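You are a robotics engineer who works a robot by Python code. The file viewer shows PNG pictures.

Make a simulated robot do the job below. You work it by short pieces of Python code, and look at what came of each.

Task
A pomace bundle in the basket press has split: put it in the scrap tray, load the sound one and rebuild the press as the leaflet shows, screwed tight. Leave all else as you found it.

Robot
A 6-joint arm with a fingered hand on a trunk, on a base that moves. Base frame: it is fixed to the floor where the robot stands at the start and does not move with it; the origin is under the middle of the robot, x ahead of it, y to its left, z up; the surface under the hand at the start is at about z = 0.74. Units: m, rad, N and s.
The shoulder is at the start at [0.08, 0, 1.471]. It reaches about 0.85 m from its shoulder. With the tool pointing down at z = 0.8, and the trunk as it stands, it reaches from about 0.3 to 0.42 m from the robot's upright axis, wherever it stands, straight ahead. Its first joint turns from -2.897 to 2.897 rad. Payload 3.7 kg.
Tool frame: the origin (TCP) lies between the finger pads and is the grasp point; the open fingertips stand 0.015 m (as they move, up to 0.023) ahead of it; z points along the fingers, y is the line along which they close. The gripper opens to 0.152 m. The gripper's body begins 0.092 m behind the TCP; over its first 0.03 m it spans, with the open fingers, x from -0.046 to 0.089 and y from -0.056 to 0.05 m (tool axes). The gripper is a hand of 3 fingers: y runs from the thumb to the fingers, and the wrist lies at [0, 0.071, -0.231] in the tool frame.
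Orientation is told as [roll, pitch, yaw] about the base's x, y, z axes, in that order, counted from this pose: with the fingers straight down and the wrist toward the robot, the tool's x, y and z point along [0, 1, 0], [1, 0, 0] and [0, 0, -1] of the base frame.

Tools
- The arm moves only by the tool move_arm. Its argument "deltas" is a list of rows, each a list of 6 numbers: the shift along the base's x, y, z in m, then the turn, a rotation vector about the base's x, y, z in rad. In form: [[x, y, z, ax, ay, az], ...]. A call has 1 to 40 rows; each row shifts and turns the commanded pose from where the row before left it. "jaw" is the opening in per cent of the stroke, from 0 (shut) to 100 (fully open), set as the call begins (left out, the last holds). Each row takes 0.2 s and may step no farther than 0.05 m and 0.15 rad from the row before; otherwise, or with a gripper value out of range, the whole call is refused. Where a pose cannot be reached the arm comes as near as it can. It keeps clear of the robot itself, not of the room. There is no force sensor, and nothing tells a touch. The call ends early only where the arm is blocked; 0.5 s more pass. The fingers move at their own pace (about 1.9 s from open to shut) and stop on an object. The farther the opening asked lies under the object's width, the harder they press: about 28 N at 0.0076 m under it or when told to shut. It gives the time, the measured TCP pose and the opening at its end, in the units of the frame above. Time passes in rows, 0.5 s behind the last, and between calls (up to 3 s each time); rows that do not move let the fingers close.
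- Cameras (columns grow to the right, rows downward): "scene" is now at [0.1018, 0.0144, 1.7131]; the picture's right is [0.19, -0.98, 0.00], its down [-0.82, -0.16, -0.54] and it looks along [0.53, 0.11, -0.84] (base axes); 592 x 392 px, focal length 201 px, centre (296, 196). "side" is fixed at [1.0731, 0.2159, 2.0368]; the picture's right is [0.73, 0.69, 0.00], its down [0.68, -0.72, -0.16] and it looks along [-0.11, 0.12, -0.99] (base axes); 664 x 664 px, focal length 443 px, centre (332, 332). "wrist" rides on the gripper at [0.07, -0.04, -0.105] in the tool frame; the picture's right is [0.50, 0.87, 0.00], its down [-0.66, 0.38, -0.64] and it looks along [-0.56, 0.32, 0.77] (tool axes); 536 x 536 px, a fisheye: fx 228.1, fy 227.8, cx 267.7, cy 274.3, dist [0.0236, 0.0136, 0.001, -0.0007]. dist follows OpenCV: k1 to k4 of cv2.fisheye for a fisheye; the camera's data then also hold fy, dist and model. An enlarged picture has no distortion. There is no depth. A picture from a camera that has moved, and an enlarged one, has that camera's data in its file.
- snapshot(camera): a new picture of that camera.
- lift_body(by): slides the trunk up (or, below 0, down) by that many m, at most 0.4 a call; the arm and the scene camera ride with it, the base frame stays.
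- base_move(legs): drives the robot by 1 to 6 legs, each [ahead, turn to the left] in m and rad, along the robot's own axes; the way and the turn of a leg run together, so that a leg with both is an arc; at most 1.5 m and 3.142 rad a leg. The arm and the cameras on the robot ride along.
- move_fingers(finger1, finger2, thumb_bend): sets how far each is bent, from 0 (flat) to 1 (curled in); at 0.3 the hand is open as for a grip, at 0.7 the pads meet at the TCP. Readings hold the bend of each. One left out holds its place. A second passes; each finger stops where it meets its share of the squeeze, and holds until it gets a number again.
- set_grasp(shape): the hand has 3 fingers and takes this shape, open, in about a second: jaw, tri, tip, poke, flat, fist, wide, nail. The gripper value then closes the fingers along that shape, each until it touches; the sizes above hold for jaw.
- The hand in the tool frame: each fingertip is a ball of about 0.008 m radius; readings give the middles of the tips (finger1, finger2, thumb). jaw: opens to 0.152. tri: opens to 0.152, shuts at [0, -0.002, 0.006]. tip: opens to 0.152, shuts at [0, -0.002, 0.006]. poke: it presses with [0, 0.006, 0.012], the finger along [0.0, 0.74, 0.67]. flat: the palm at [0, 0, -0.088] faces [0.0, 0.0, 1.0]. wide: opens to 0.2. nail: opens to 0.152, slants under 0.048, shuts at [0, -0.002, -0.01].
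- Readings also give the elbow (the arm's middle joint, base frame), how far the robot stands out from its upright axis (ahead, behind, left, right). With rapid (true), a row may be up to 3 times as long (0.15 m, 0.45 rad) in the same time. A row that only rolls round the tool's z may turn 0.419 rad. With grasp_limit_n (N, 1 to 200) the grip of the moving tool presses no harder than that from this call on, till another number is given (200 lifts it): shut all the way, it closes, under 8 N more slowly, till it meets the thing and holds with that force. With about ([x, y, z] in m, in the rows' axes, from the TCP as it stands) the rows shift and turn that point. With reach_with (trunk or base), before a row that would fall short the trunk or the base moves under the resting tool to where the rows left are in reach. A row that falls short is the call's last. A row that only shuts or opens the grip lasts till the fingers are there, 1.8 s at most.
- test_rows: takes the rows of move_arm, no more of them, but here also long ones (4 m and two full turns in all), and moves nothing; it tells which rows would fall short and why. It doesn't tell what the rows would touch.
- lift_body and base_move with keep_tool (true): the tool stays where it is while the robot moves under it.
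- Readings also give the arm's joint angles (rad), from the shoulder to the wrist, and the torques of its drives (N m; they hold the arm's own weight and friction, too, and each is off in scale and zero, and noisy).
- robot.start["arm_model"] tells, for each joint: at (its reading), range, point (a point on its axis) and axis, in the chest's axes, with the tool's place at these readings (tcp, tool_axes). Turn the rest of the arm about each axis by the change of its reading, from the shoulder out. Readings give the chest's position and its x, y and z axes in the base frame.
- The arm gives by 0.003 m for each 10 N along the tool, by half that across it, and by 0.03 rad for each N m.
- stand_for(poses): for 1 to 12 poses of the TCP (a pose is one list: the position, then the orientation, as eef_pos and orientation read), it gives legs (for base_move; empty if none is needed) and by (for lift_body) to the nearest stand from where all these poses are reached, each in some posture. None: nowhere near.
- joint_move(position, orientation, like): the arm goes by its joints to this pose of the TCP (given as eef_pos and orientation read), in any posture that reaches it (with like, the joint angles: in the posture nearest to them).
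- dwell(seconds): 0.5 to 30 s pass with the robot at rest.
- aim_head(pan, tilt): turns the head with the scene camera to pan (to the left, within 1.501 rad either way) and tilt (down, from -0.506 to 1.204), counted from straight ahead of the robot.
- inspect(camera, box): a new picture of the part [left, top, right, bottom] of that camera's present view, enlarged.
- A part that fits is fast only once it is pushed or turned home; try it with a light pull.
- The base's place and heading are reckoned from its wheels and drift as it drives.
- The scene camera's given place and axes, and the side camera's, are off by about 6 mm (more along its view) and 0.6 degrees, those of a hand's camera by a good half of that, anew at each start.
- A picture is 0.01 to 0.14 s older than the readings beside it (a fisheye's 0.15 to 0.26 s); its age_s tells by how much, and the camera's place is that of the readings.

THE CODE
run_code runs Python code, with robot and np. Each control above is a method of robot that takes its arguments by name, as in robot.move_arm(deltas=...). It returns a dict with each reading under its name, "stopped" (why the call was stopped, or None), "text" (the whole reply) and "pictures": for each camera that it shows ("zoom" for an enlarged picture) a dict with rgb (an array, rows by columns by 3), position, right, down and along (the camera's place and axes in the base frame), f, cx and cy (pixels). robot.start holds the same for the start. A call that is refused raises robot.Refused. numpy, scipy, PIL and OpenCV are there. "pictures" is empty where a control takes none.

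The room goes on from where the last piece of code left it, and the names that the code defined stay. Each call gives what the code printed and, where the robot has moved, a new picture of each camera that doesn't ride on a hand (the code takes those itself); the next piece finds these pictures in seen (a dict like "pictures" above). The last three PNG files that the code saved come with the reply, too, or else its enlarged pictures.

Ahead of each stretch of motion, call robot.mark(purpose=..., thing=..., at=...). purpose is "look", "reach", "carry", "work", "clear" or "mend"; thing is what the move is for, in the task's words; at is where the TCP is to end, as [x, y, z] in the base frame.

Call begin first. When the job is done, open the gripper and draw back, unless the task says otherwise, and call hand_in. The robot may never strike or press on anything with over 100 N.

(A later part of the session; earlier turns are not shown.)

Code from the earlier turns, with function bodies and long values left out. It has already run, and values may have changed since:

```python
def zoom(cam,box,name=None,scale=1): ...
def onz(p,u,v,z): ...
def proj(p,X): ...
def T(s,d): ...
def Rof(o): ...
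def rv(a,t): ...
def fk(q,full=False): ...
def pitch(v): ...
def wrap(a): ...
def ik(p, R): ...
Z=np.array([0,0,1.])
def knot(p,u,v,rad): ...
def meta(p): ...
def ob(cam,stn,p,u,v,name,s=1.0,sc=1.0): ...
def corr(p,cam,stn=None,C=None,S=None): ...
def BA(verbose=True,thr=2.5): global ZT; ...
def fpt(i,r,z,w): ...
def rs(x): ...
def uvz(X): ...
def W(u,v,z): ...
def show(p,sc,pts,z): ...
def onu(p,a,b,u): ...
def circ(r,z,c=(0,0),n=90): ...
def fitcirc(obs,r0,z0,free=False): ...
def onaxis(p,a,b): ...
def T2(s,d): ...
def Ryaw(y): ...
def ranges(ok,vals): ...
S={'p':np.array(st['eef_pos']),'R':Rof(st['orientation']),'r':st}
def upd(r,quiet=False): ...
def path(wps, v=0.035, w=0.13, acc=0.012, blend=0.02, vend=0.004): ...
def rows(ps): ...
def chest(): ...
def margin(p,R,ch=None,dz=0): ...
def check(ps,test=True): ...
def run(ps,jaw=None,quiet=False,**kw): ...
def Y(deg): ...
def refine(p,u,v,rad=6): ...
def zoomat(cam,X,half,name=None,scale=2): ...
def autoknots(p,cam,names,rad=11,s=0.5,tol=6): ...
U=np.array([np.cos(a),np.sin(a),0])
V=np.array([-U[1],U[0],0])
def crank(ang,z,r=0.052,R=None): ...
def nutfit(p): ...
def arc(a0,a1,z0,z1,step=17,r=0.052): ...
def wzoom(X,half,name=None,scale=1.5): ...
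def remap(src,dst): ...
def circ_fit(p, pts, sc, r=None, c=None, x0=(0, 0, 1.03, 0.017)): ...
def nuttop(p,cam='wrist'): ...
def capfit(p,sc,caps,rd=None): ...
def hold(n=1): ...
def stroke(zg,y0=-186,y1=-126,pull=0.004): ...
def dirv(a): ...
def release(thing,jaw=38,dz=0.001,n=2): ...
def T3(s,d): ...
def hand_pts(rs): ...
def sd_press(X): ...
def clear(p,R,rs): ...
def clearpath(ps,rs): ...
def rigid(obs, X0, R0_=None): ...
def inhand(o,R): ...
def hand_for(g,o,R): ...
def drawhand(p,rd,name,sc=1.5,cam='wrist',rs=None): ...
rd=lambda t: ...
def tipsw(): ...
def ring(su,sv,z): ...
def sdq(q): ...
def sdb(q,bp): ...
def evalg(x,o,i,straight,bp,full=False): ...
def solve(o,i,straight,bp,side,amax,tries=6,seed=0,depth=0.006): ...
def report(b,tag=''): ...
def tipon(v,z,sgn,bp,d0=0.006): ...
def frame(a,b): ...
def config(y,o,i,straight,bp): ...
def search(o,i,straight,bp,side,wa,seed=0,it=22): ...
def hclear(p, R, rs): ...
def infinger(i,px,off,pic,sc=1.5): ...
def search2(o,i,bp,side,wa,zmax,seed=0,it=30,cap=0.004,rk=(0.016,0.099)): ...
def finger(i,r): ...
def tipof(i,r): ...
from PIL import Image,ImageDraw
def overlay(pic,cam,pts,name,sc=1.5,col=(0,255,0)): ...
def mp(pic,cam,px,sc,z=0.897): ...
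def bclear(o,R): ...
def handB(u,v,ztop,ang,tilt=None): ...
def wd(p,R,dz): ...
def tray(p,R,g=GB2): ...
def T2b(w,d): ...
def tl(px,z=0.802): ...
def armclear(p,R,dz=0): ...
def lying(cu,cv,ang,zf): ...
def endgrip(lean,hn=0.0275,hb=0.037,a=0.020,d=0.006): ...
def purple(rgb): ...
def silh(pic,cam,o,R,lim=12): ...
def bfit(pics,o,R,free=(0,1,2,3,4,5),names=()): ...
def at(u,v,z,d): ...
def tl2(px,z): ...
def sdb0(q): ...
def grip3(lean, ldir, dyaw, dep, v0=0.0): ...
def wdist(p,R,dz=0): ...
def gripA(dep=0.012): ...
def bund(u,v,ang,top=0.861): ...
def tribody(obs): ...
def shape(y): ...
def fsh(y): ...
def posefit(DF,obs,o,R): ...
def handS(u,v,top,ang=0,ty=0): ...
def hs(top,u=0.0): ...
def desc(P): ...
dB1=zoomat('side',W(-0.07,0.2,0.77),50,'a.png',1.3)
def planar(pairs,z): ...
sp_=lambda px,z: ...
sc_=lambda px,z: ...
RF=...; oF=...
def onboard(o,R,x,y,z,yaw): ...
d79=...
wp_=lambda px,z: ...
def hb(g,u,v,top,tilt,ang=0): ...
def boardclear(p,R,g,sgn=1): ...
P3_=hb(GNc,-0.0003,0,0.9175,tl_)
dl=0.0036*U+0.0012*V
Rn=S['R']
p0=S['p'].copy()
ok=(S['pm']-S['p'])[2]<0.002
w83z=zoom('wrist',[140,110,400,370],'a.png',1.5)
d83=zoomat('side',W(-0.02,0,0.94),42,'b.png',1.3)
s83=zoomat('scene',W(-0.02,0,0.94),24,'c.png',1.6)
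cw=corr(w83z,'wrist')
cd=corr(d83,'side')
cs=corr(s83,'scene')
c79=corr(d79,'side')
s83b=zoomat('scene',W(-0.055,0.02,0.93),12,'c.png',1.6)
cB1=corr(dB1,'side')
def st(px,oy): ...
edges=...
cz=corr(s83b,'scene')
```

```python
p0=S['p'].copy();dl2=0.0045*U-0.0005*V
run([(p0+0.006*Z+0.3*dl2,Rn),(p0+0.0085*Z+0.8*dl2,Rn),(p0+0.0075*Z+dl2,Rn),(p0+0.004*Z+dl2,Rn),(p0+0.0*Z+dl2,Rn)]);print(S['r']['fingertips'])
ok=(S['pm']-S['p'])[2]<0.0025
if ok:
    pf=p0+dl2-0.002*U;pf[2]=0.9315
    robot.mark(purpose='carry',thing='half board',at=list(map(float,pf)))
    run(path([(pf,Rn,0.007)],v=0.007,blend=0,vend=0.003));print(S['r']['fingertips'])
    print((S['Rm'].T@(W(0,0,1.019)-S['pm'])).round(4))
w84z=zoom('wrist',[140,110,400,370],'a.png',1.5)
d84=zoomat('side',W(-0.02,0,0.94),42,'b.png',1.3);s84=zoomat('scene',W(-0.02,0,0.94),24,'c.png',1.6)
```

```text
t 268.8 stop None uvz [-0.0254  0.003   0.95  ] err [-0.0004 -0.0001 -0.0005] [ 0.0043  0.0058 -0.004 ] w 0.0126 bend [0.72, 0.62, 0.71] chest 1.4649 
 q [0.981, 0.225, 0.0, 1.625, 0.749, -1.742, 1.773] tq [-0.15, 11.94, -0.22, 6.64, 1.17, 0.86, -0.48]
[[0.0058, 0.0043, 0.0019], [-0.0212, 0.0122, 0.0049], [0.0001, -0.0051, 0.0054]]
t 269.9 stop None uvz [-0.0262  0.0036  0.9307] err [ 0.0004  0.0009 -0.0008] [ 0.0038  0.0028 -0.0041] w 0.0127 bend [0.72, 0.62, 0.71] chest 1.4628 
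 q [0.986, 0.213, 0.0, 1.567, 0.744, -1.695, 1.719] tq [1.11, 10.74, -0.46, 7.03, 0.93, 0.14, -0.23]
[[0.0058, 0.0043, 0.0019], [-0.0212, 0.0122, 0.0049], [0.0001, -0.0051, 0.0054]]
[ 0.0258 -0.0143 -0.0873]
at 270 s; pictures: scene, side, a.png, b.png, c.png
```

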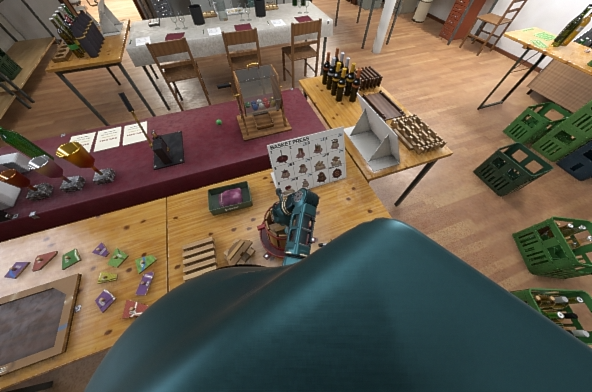

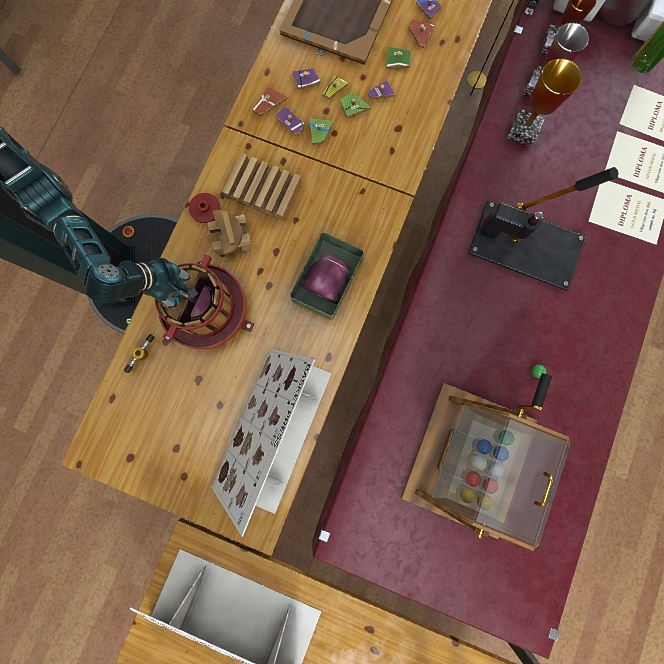

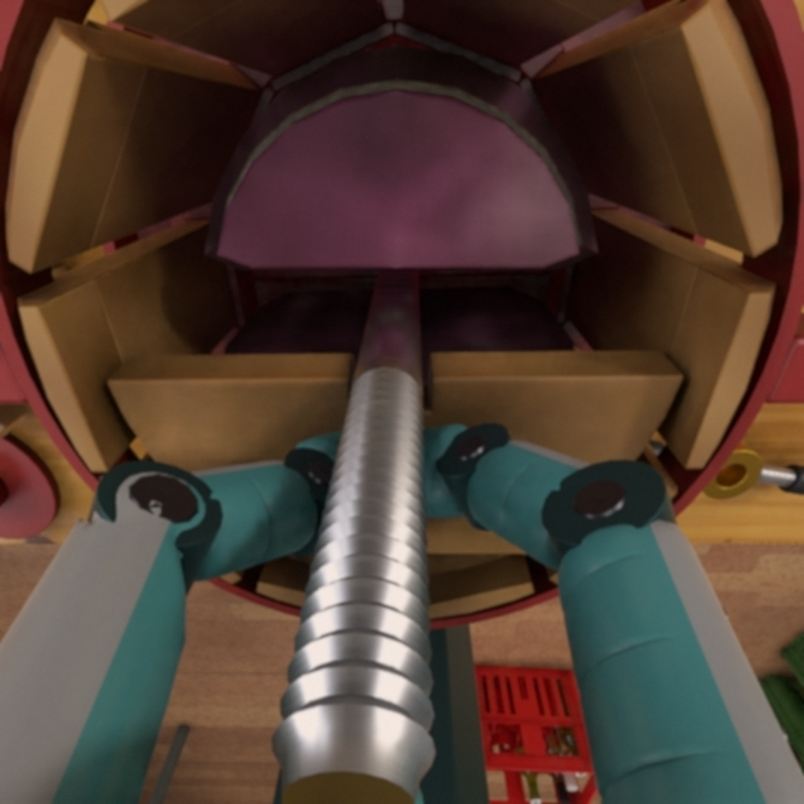

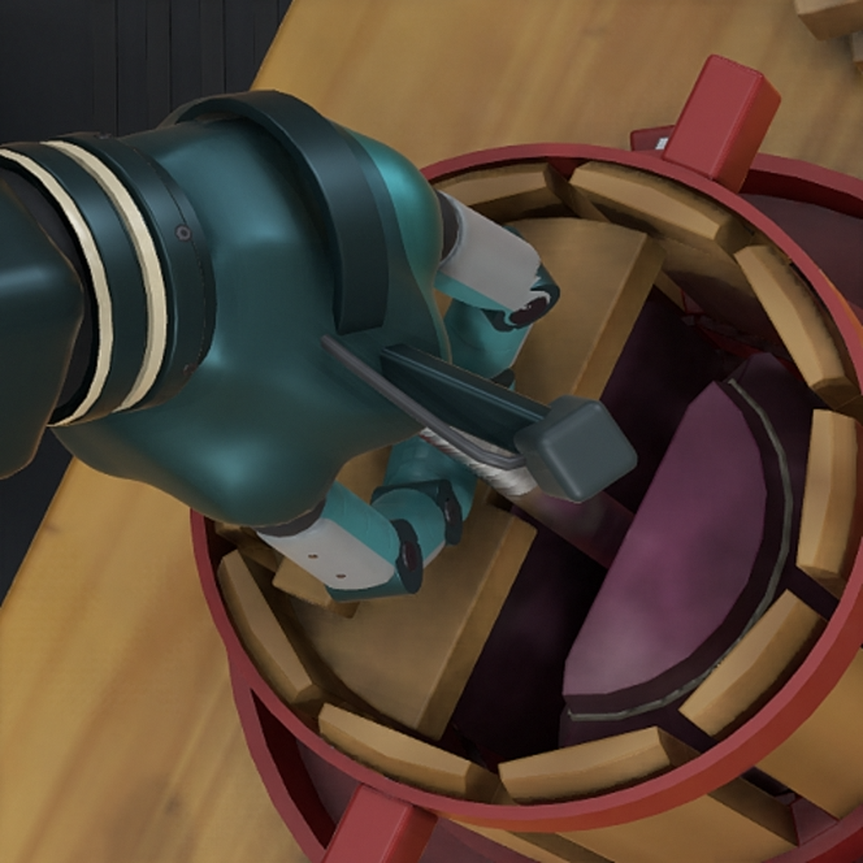

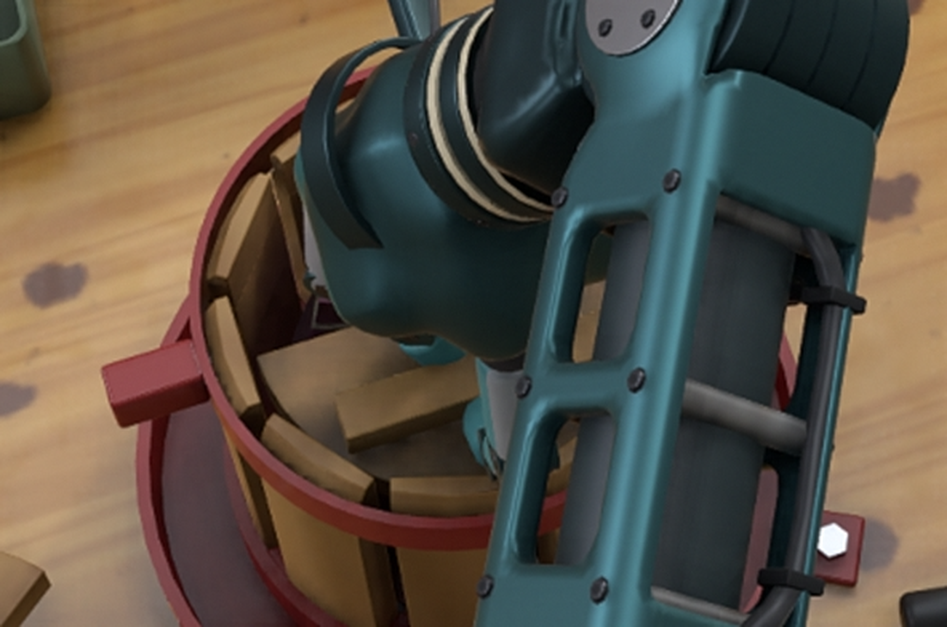

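```python
S['p0']=S['p'].copy()
robot.mark(purpose='clear',thing='half board',at=list(map(float,S['p']+0.05*Z)))
run([(S['p']-0.001*U,S['R'])]*2,jaw=25,quiet=True)
PFb=onboard(oF,RF,0.0295,0,0.0145,-180);print(desc(PFb))
robot.mark(purpose='reach',thing='half board',at=list(map(float,PFb[0])))
ps=path([(W(-0.036,0.003,0.975),S['R'],0.022),(W(-0.075,0.07,0.99),Y(-135)),(W(-0.04,0.19,0.93),PFb[1]),(PFb[0]+0.05*Z,PFb[1]),(PFb[0]+0.022*Z,PFb[1],0.015)],v=0.04,blend=0.018);check(ps,False)
cl=np.array([hclear(p,R,[0.028]*3).min(0)[:3] for p,R in ps]);print(cl.round(3).T)
if cl[1:].min()>0.003 and min(margin(*a)[1] for a in ps)>0.04:
    run(ps)
    w85z=zoom('wrist',[150,110,390,350],'a.png',1.5)
    d85=zoomat('side',W(0,0,0.9),42,'b.png',1.3);s85=zoomat('scene',W(0,0,0.9),24,'c.png',1.6)
```

```text
(array([-0.0194,  0.2342,  0.8225]), 'yaw -142.4', 'up', array([-0., -0.,  1.]))
14 rows; margins [0.28 0.22 0.19 0.22 0.28 0.39 0.52 0.55 0.45 0.42 0.41 0.42 0.43 0.45]
[[0.011 0.013 0.015 0.02  0.039 0.049 0.067 0.093 0.119 0.139 0.152 0.157 0.159 0.159]
 [0.009 0.021 0.032 0.039 0.045 0.035 0.032 0.042 0.057 0.066 0.078 0.083 0.084 0.084]
 [0.018 0.028 0.038 0.043 0.05  0.039 0.033 0.034 0.033 0.036 0.042 0.046 0.048 0.049]]
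t 274.7 stop None uvz [-0.0186  0.233   0.8443] err [ 0.0012 -0.0008 -0.0002] [ 0.0038  0.0024 -0.0013] w 0.0396 bend [0.61, 0.6, 0.6] chest 1.4628 
 q [0.253, 0.087, 0.0, 1.419, 0.374, -0.894, 2.546] tq [1.15, 8.45, 0.04, 7.0, 0.31, 0.38, -0.26]
at 275 s; pictures: scene, side, a.png, b.png, c.png
```

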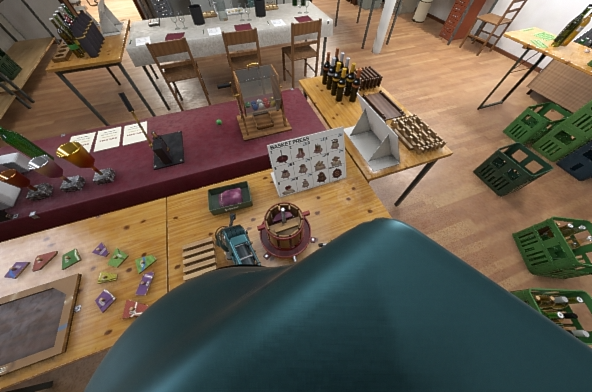

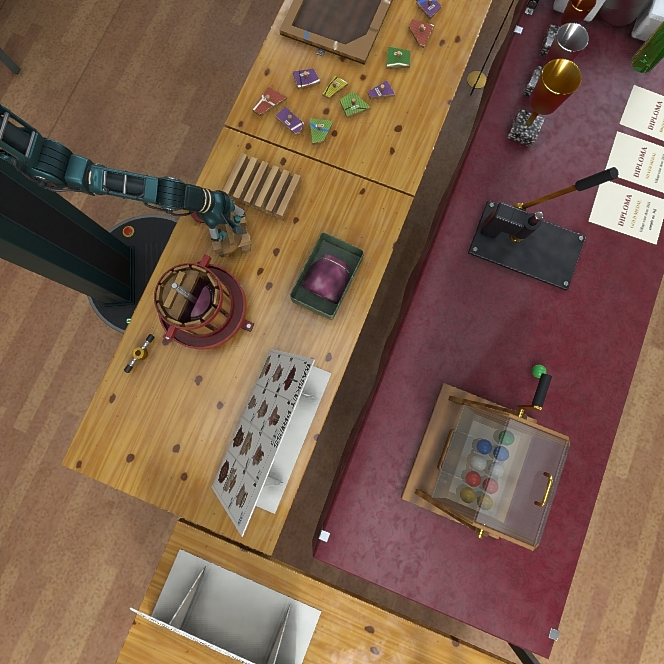

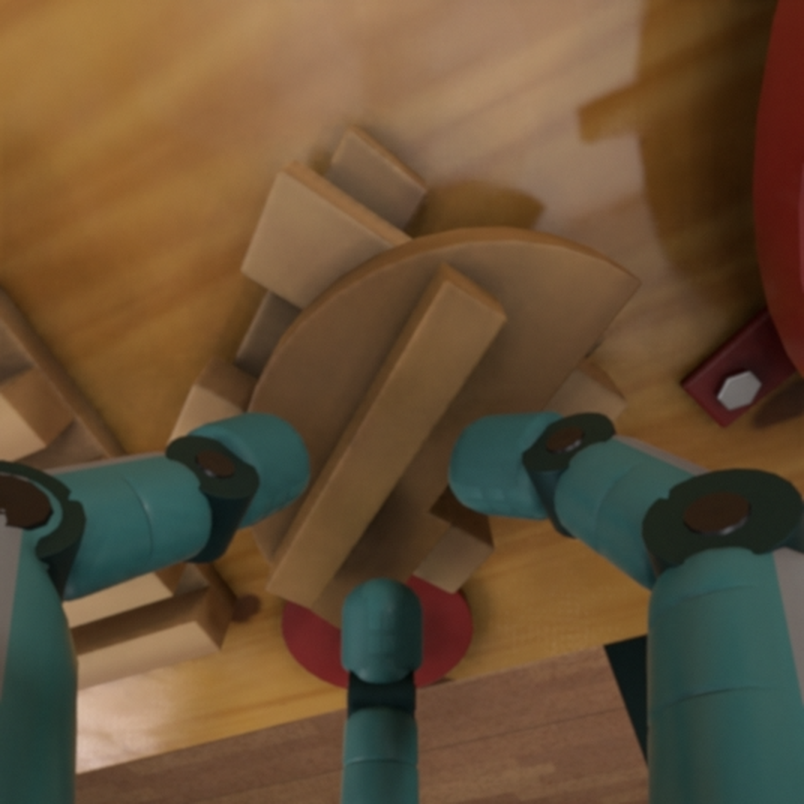

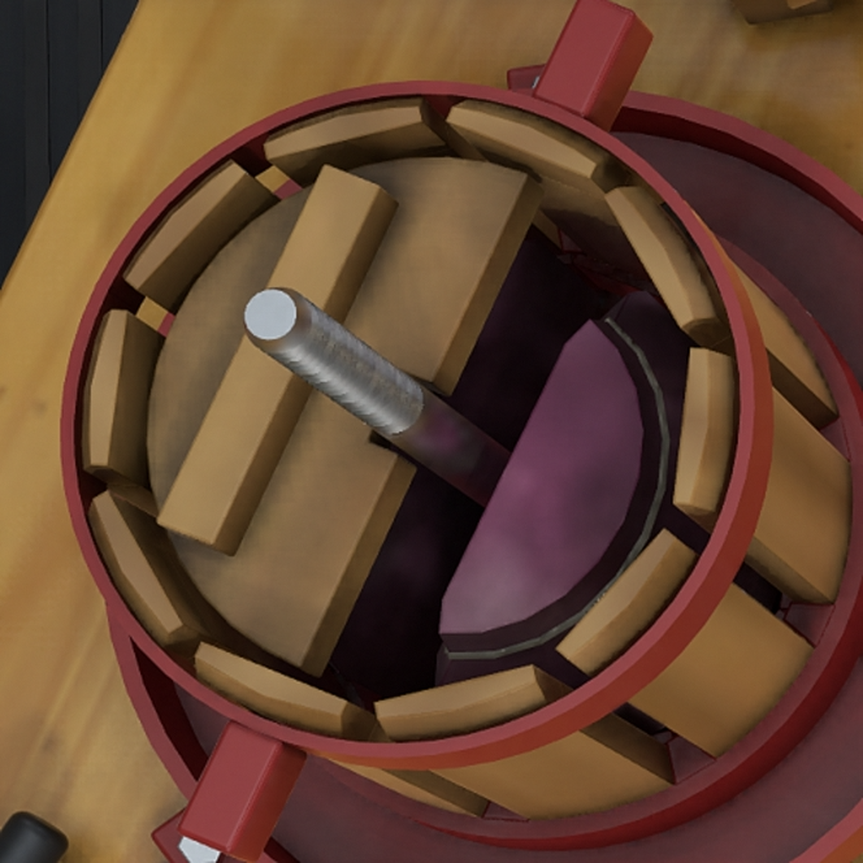

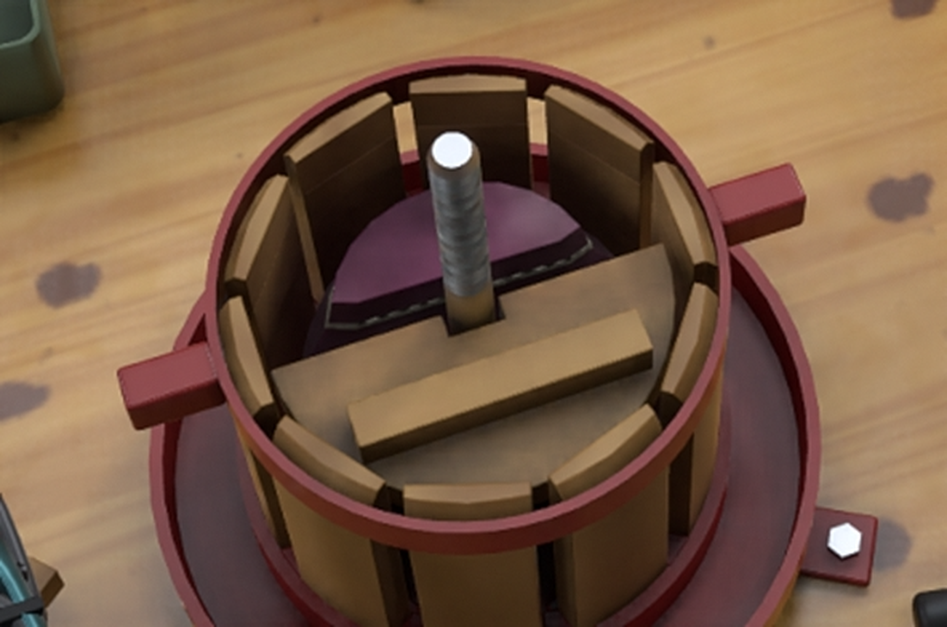

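```python
cd=corr(d85,'side');cs=corr(s85,'scene');cw=corr(w85z,'wrist')
oNs,RNs=rigid([(cd,1.3,(-0.001,0.0695,0),(528,174)),(cd,1.3,(-0.001,-0.0695,0),(302,670)),(cd,1.3,(-0.001,-0.01,0),(397,456)),(cd,1.3,(-0.044,-0.05,0.0153),(157,522)),(cd,1.3,(-0.0285,-0.05,0.0153),(215,545)),(cd,1.3,(-0.044,0.05,0.0153),(324,164)),(cd,1.3,(-0.0285,0.05,0.0153),(381,188)),(cs,1.6,(-0.001,0.0695,0),(273,371)),(cs,1.6,(-0.001,-0.0695,0),(661,244)),(cs,1.6,(-0.0285,0.05,0.0153),(347,404)),(cs,1.6,(-0.044,0.05,0.0153),(360,446)),(cs,1.6,(-0.0285,-0.05,0.0153),(637,309)),(cs,1.6,(-0.044,-0.05,0.0153),(653,349))],W(0,0,0.913))
def edge(a,b,cam,sc):
    a,b=[uvz(onz(cam,p[0]/sc,p[1]/sc,0.9285))[:2] for p in (a,b)];n=np.array([-(b-a)[1],(b-a)[0]]);n/=np.linalg.norm(n);n*=np.sign(n@a);return '%.0f: %.4f'%(np.degrees(np.arctan2(n[1],n[0])),n@a)
print([edge(a,b,cd,1.3) for a,b in [((447,120),(594,175)),((605,195),(687,329)),((690,348),(674,502)),((665,529),(556,650)),((533,665),(376,703)),((349,702),(203,643))]])
wp_=lambda px,z:uvz(onz(cw,px[0]/1.5,px[1]/1.5,z))
oF2,RF2=planar([((0.044,-0.05),wp_((444,277),0.8233)),((0.0285,-0.05),wp_((506,318),0.8233)),((0.044,0.05),wp_((268,590),0.8233)),((0.001,-0.0695),wp_((641,282),0.808))],0.808)
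PFb=onboard((oF+oF2)/2,RF,0.0295,0,0.0138,-180);PFc=(PFb[0]-0.001*U,PFb[1])
run(path([(*PFc,0.01)],v=0.01,blend=0),quiet=True)
run(hold(3),jaw=0,grasp_limit_n=15);print(S['r']['fingertips']);print(tipsw())
w86z=zoom('wrist',[150,110,390,350],'a.png',1.5)
```

```text
origin [-0.0001  0.0005  0.9119] euler uvz [0.2951 1.818  0.0358] res mm 0.7
['91: 0.0733', '54: 0.0718', '18: 0.0721', '-18: 0.0728', '-54: 0.0730', '-90: 0.0730']
origin [-0.0412  0.215 ] angle 38.6 res mm [[0.1, -0.1], [-0.3, 0.2], [-0.2, -0.8], [0.4, 0.7]]
t 277.4 stop None uvz [-0.0179  0.233   0.8219] err [0.0018 0.0001 0.0001] [ 0.0046  0.0019 -0.0013] w 0.0224 bend [0.7, 0.7, 0.63] chest 1.4628 
 q [0.255, 0.105, 0.0, 1.309, 0.405, -0.806, 2.498] tq [0.76, 8.29, -0.43, 6.58, 0.36, 0.46, -0.16]
[[0.0091, 0.0053, 0.0022], [-0.0093, 0.0053, 0.0034], [0.0002, -0.0219, 0.0059]]
[[-0.0165  0.2225  0.8196]
 [-0.0277  0.2371  0.8185]
 [-0.0004  0.2462  0.8161]]
at 277 s; pictures: scene, side, a.png
```

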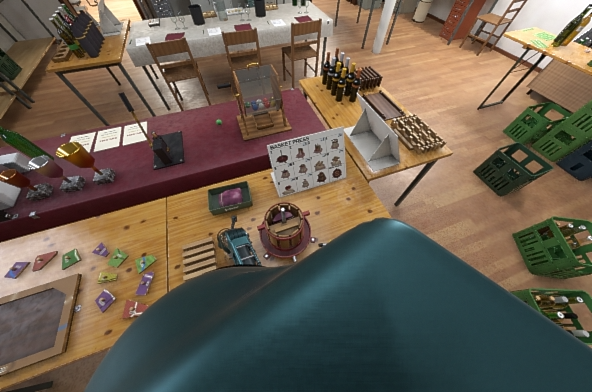

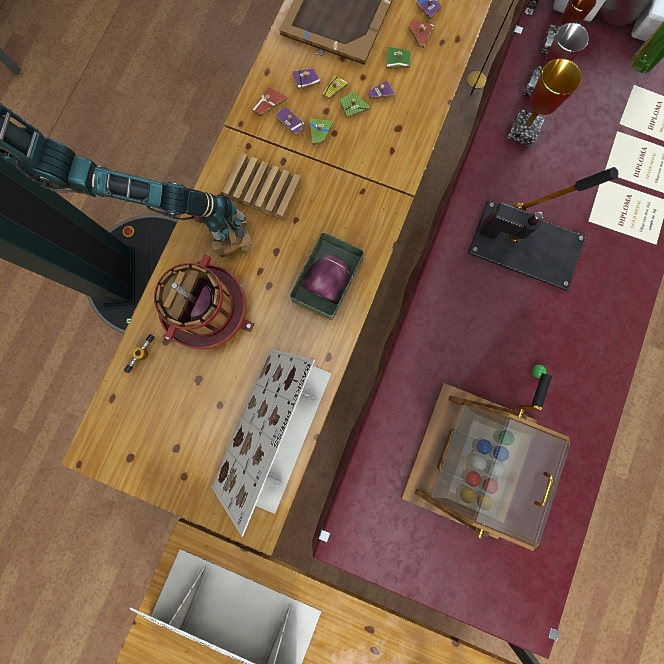

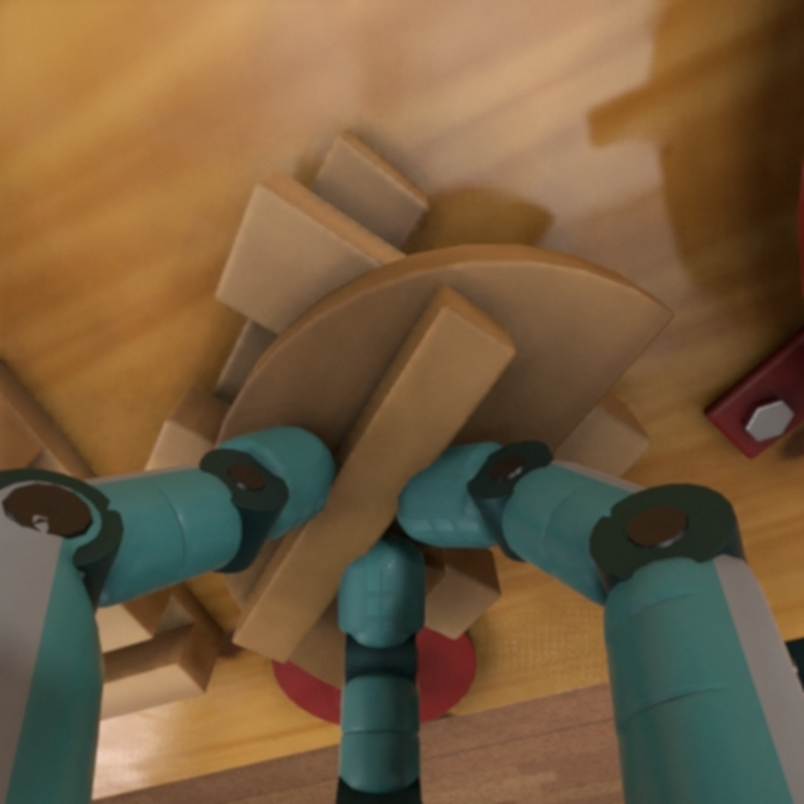

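```python
cw=corr(w86z,'wrist');wp_=lambda px,z:uvz(onz(cw,px[0]/1.5,px[1]/1.5,z))
oF3,RF3=planar([((0.044,-0.05),wp_((442,300),0.8233)),((0.0285,-0.05),wp_((516,353),0.8233)),((0.044,0.05),wp_((232,641),0.8233)),((0.0285,0.05),wp_((284,661),0.8233)),((0.001,-0.0695),wp_((674,314),0.808))],0.808)
GF=inhand(oF3,RF3)
HF=hb(GF,0.012,0,0.957,3);print(desc(HF))
robot.mark(purpose='carry',thing='half board',at=list(map(float,hb(GF,0,0,0.915,3)[0])))
ps=path([(PFc[0]+0.04*Z,PFc[1],0.02),(W(0.03,0.21,0.955),Y(-158)),(W(0.062,0.09,0.985),HF[1]),(HF[0]+0.006*Z+0.012*U,HF[1],0.025),(*HF,0.012)],v=0.036,blend=0.02,acc=0.008);check(ps,False)
cl=np.array([boardclear(p,R,GF,-1) for p,R in ps]);print(cl.min(0))
if cl.min()>0.005 and min(margin(*a)[1] for a in ps)>0.04:
    run(ps);print(S['r']['fingertips'])
    w87z=zoom('wrist',[140,110,400,370],'a.png',1.5)
    d87=zoomat('side',W(0.02,0,0.94),42,'b.png',1.3);s87=zoomat('scene',W(0.02,0,0.94),24,'c.png',1.6)
```

```text
origin [-0.0405  0.2181] angle 36.4 res mm [[0.7, -0.3], [-0.4, 0.1], [-0.2, 0.0], [0.1, 0.0], [-0.1, 0.1]]
(array([ 0.0406, -0.0014,  0.9713]), 'yaw -178.9', 'up', array([ 0.049, -0.004,  0.999]))
16 rows; margins [ 0.48  0.44  0.39  0.31  0.21  0.11  0.06  0.03 -0.   -0.02  0.01  0.07  0.13  0.17  0.19  0.2 ]
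[0.0084 0.0108 0.0153]
at 277 s; pictures: none, as the robot has not moved
```

```python
ps=path([(PFc[0]+0.04*Z,PFc[1],0.02),(W(0.02,0.20,0.955),Y(-148)),(W(0.055,0.085,0.985),rv(Z,np.radians(16))@HF[1]),(HF[0]+0.006*Z+0.012*U,HF[1],0.025),(*HF,0.012)],v=0.036,blend=0.02,acc=0.008);check(ps,False)
cl=np.array([boardclear(p,R,GF,-1) for p,R in ps]);print(cl.min(0))
if cl.min()>0.005 and min(margin(*a)[1] for a in ps)>0.04:
    run(ps);print(S['r']['fingertips'])
    w87z=zoom('wrist',[140,110,400,370],'a.png',1.5)
    d87=zoomat('side',W(0.02,0,0.94),42,'b.png',1.3);s87=zoomat('scene',W(0.02,0,0.94),24,'c.png',1.6)
```

```text
16 rows; margins [0.48 0.45 0.42 0.39 0.35 0.32 0.3  0.3  0.29 0.28 0.26 0.24 0.21 0.2  0.19 0.2 ]
[0.0084 0.0106 0.0147]
t 281.1 stop None uvz [ 0.0424 -0.0011  0.9714] err [0.0015 0.001  0.0001] [ 0.0065 -0.0052 -0.0015] w 0.0229 bend [0.7, 0.7, 0.62] chest 1.4628 
 q [0.791, 0.307, 0.0, 1.611, 0.227, -1.302, 2.801] tq [0.54, 13.3, -0.08, 6.81, 0.12, 0.51, -0.2]
[[0.0103, 0.0059, 0.0025], [-0.0093, 0.0053, 0.0034], [0.0002, -0.0219, 0.0059]]
at 281 s; pictures: scene, side, a.png, b.png, c.png
```

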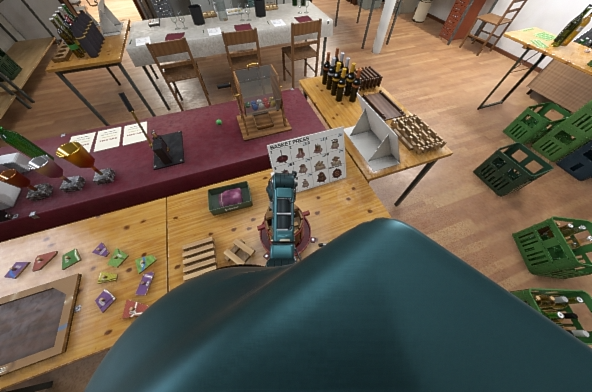

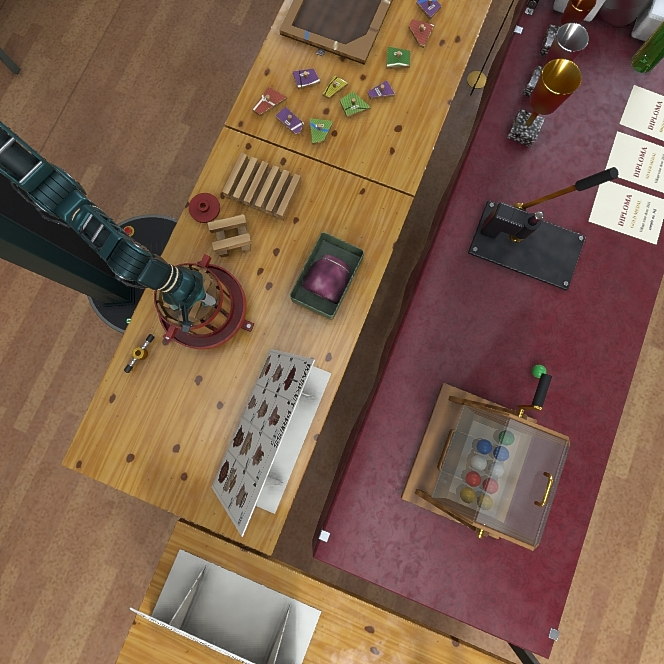

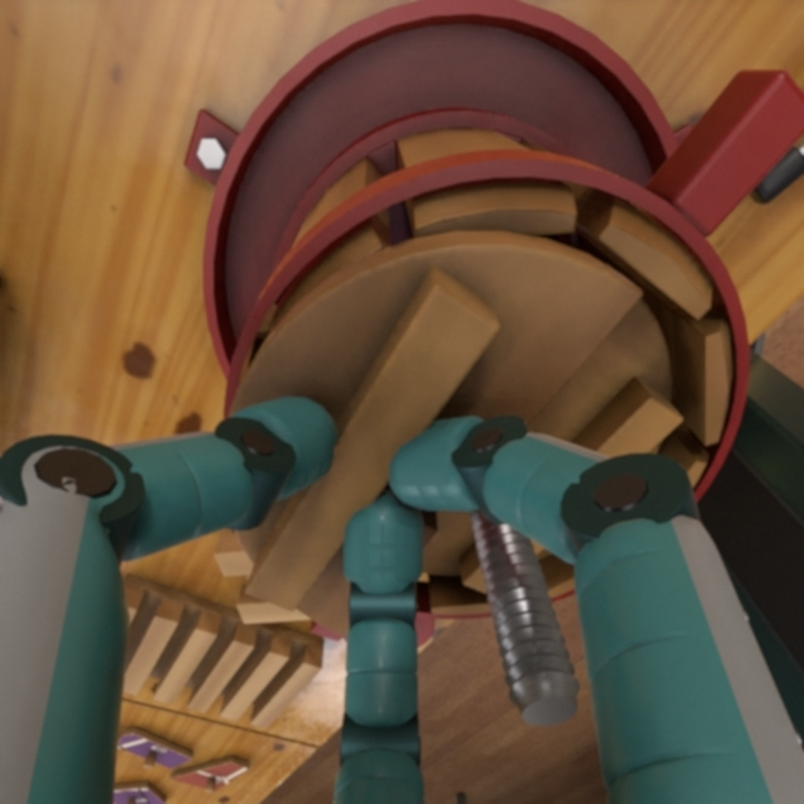

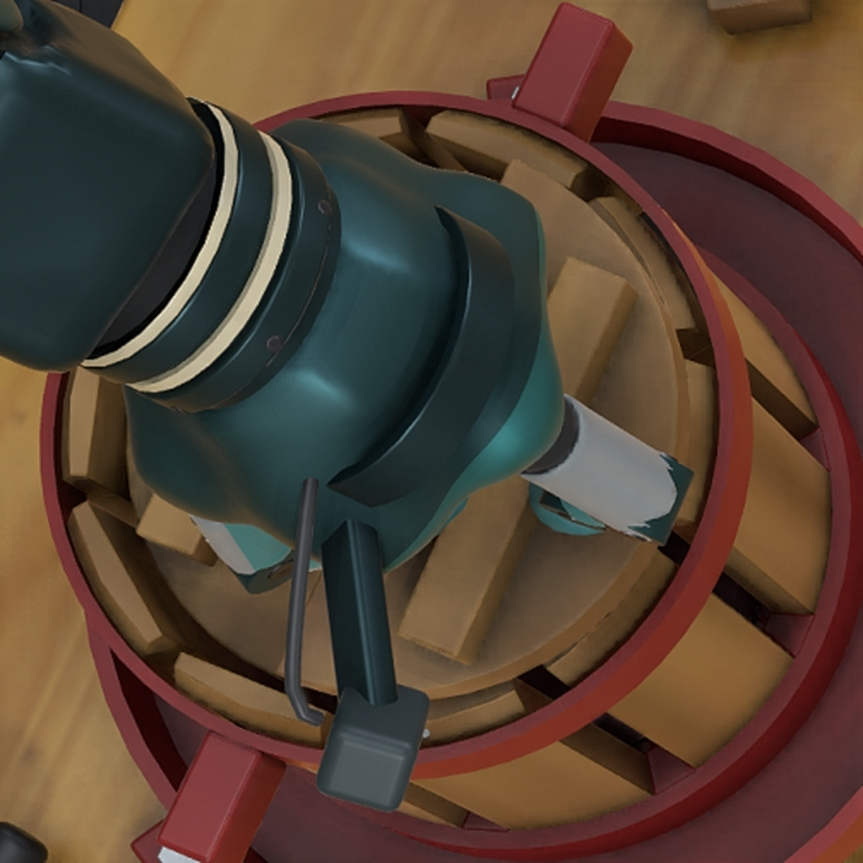

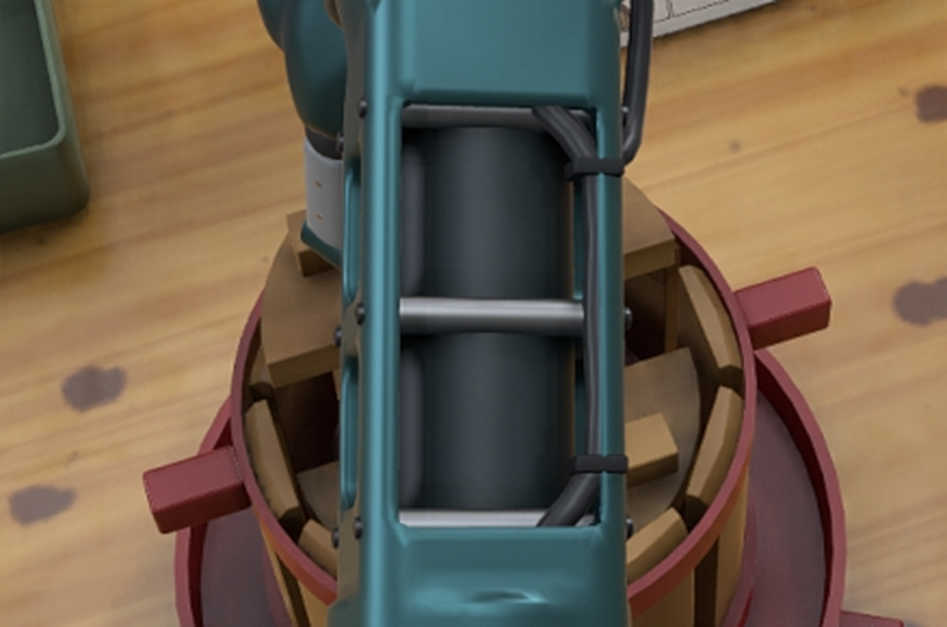

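```python
cw=corr(w87z,'wrist');cd=corr(d87,'side');cs=corr(s87,'scene')
obsS=[(cd,1.3,(0.001,0.0695,0),(511,159)),(cd,1.3,(0.0285,0.05,0.0153),(567,257)),(cd,1.3,(0.044,0.05,0.0153),(626,280)),(cd,1.3,(0.0285,-0.05,0.0153),(398,635)),(cd,1.3,(0.044,-0.05,0.0153),(456,658)),(cs,1.6,(0.001,0.0695,0),(265,363)),(cs,1.6,(0.001,-0.0695,0),(677,238)),(cs,1.6,(0.0285,0.05,0.0153),(294,248)),(cs,1.6,(0.044,0.05,0.0153),(285,215))]
obsW=[(cw,1.5,(0.044,-0.05,0.0153),(432,279)),(cw,1.5,(0.0285,-0.05,0.0153),(500,327)),(cw,1.5,(0.044,0.05,0.0153),(244,594)),(cw,1.5,(0.0285,0.05,0.0153),(295,610)),(cw,1.5,(0.001,-0.0695,0),(645,295))]
rigid(obsS,W(0.012,0,0.957));o87,R87=rigid(obsS+obsW,W(0.012,0,0.957))
print('predicted',uvz(S['pm']+S['Rm']@GF[0]))
GFc=(S['R'].T@(o87-S['p']),S['R'].T@R87);e_=S['pm']-S['p']
for top in (0.945,0.917,0.916):
  for tl_ in (3,4.5):
    P=hb(GFc,0.0005,0,top,tl_);print(top,tl_,desc(P),boardclear(*P,GFc,-1).round(4),(P[1].T@(W(0,0,1.019)-P[0]-e_)).round(4),hclear(P[0]+e_,P[1],[0.012,0.011,0.0265]).min(1).round(4))
```

```text
origin [ 0.0155 -0.0007  0.9604] euler uvz [ 1.2063  3.7209 -0.0465] res mm 1.3
origin [ 0.0151 -0.0015  0.9602] euler uvz [ 1.3434  4.6581 -0.0363] res mm 2.2
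predicted [0.0148 0.0004 0.9587]
0.945 3 (array([0.0266, 0.0004, 0.9586]), 'yaw -178.8', 'up', array([0.02 , 0.019, 1.   ])) [0.0021 0.0033 0.013 ] [ 0.0012  0.0296 -0.0596] [0.0084 0.0084 0.0231 0.0288]
0.945 4.5 (array([0.0274, 0.0004, 0.9588]), 'yaw -178.8', 'up', array([0.047, 0.019, 0.999])) [0.0021 0.0033 0.0128] [ 0.0012  0.0319 -0.0586] [0.009  0.009  0.0223 0.0299]
0.917 3 (array([0.0266, 0.0004, 0.9306]), 'yaw -178.8', 'up', array([0.02 , 0.019, 1.   ])) [0.0021 0.0025 0.0117] [ 0.0018  0.0302 -0.0876] [0.0084 0.0084 0.0083 0.0009]
0.917 4.5 (array([0.0274, 0.0004, 0.9308]), 'yaw -178.8', 'up', array([0.047, 0.019, 0.999])) [0.0021 0.0022 0.0113] [ 0.0017  0.0333 -0.0866] [0.009  0.009  0.0073 0.002 ]
0.916 3 (array([0.0266, 0.0004, 0.9296]), 'yaw -178.8', 'up', array([0.02 , 0.019, 1.   ])) [0.0021 0.0025 0.0117] [ 0.0018  0.0302 -0.0886] [ 0.0084  0.0084  0.0079 -0.0001]
0.916 4.5 (array([0.0274, 0.0004, 0.9298]), 'yaw -178.8', 'up', array([0.047, 0.019, 0.999])) [0.0021 0.0022 0.0113] [ 0.0017  0.0333 -0.0876] [0.009 0.009 0.007 0.001]
at 281 s; pictures: none, as the robot has not moved
```

```python
tl_=4;u_,v_=-0.0003,-0.0002
P1_=hb(GFc,u_,v_,0.952,tl_);P2_=hb(GFc,u_,v_,0.939,tl_);P3_=hb(GFc,u_+0.0008,v_,0.9168,tl_)
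run(path([(*P1_,0.006),(*P2_,0.005)],v=0.008,blend=0.002,vend=0.004,acc=0.004))
if (S['pm']-S['p'])[2]<0.0015:
    run(path([(*P3_,0.007)],v=0.007,blend=0,vend=0.003));print((S['Rm'].T@(W(0,0,1.019)-S['pm'])).round(4))
print(S['r']['fingertips'])
w88z=zoom('wrist',[140,110,400,370],'a.png',1.5)
d88=zoomat('side',W(0.02,0,0.94),42,'b.png',1.3);s88=zoomat('scene',W(0.02,0,0.94),24,'c.png',1.6)
```

```text
t 282.8 stop None uvz [0.028  0.0001 0.9525] err [ 0.0016  0.0005 -0.0003] [ 0.0065 -0.0009 -0.0039] w 0.0226 bend [0.7, 0.7, 0.62] chest 1.4628 
 q [0.787, 0.243, 0.0, 1.627, 0.213, -1.239, 2.782] tq [0.77, 12.81, -0.18, 7.49, 0.09, 0.47, -0.16]
t 284.1 stop None uvz [0.0298 0.0008 0.93  ] err [ 0.0023  0.0015 -0.0006] [ 0.0065 -0.0009 -0.0039] w 0.0227 bend [0.7, 0.7, 0.62] chest 1.4628 
 q [0.785, 0.236, 0.0, 1.553, 0.22, -1.162, 2.766] tq [0.89, 11.48, -0.28, 8.02, 0.17, 0.44, -0.23]
[ 0.0014  0.0329 -0.0879]
[[0.0103, 0.0059, 0.0025], [-0.0093, 0.0053, 0.0034], [0.0002, -0.0219, 0.0059]]
at 284 s; pictures: scene, side, a.png, b.png, c.png
```

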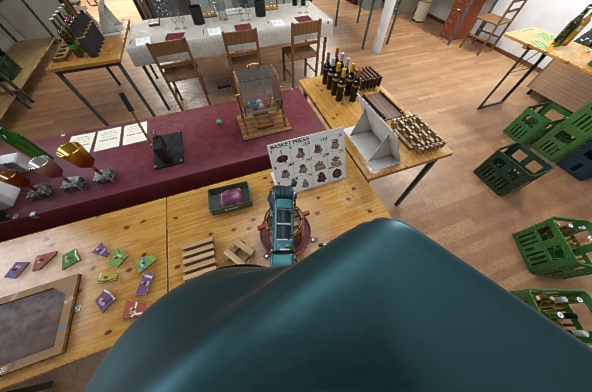

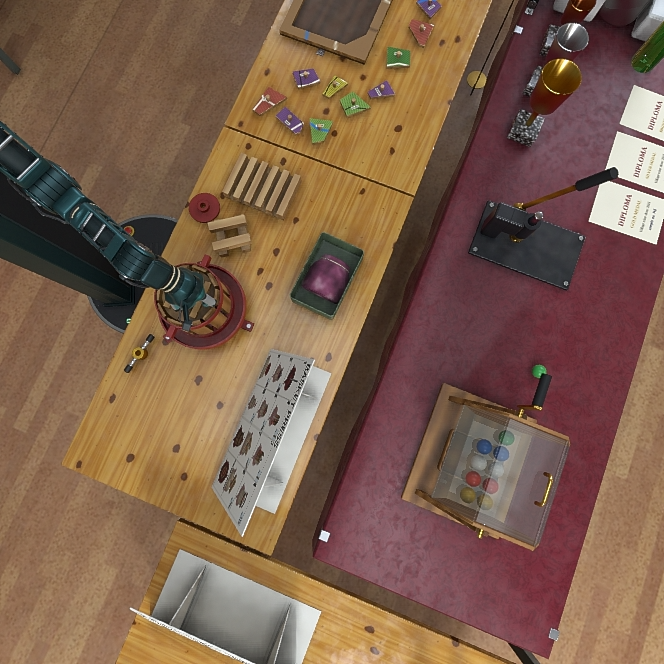

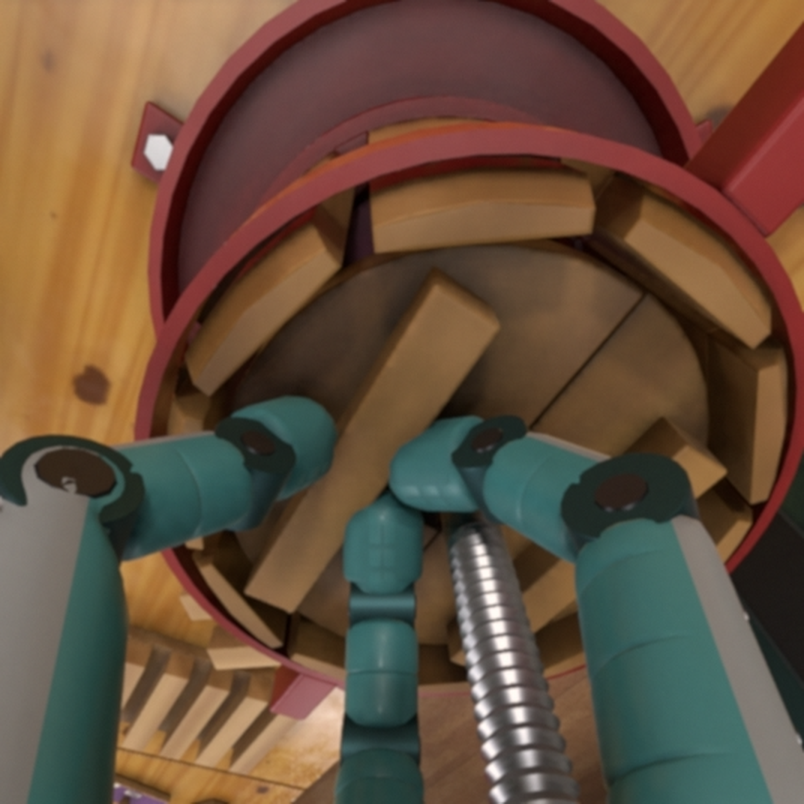

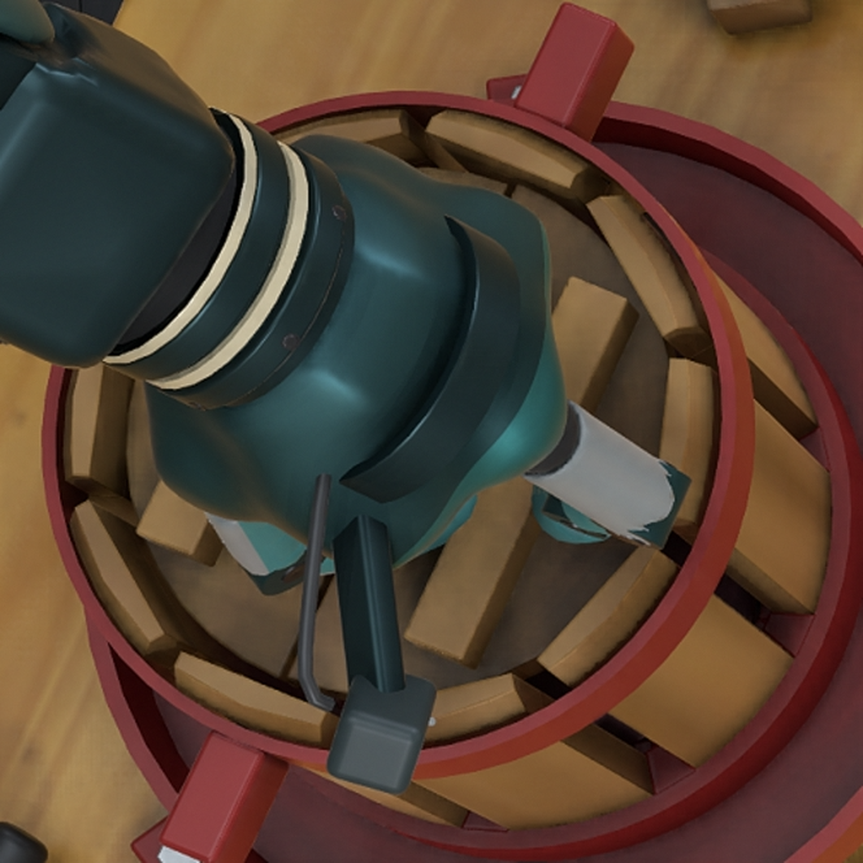

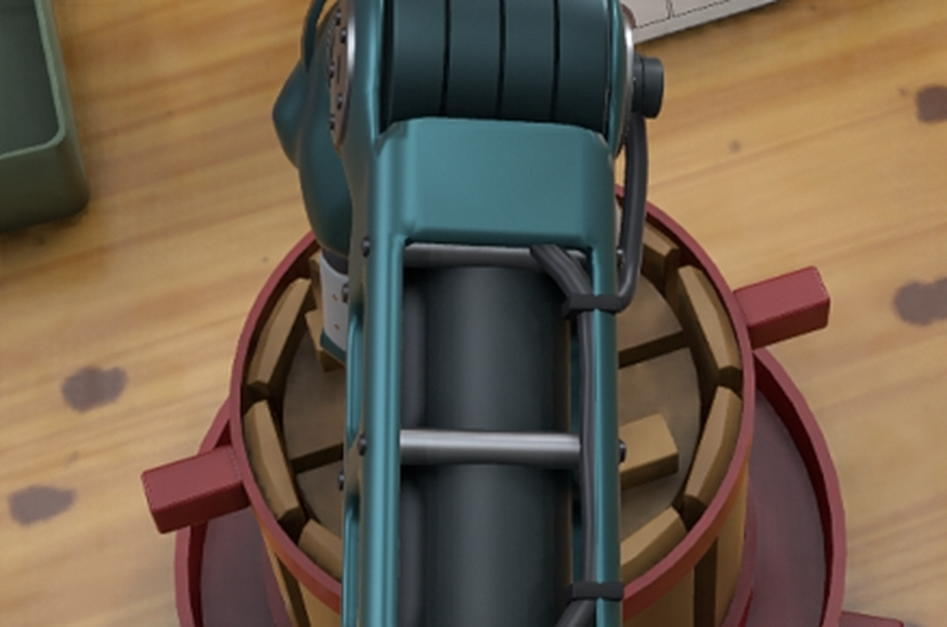

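```python
release('half board',jaw=26,dz=0.0,n=2)
dK=zoomat('side',W(-0.02,0.235,0.78),32,'a.png',1.3);sK=zoomat('scene',W(-0.02,0.235,0.78),17,'b.png',1.6)
w89z=zoom('wrist',[140,110,400,370],'c.png',1.5)
for n in 'B1 B2 B3 B4'.split():
    a=globals()[n+'_AT'];b=globals()[n+'_DOWN'];print(n,uvz(a['p']),desc((b['p'],b['R'])),[round(float(np.hypot(t[0],t[1])),4) for t in a['tips']])
```

```text
B1 [ 0.0239 -0.0017  0.9732] (array([-0.0002,  0.2476,  0.7639]), 'yaw -145.0', 'up', array([-0., -0.,  1.])) [0.0268, 0.0239, 0.0272]
B2 [-0.0233 -0.0001  0.9745] (array([-0.0384,  0.2214,  0.7642]), 'yaw -85.0', 'up', array([-0., -0.,  1.])) [0.0138, 0.03, 0.0153]
B3 [-0.0002 -0.0241  0.9504] (array([-0.007 ,  0.2179,  0.7897]), 'yaw -115.0', 'up', array([-0., -0.,  1.])) [0.0277, 0.0169, 0.0193]
B4 [-0.0236  0.0384  0.9527] (array([-0.0629,  0.2522,  0.7919]), 'yaw -117.0', 'up', array([-0., -0.,  1.])) [0.027, 0.0173, 0.0192]
at 285 s; pictures: scene, side, a.png, b.png, c.png
```

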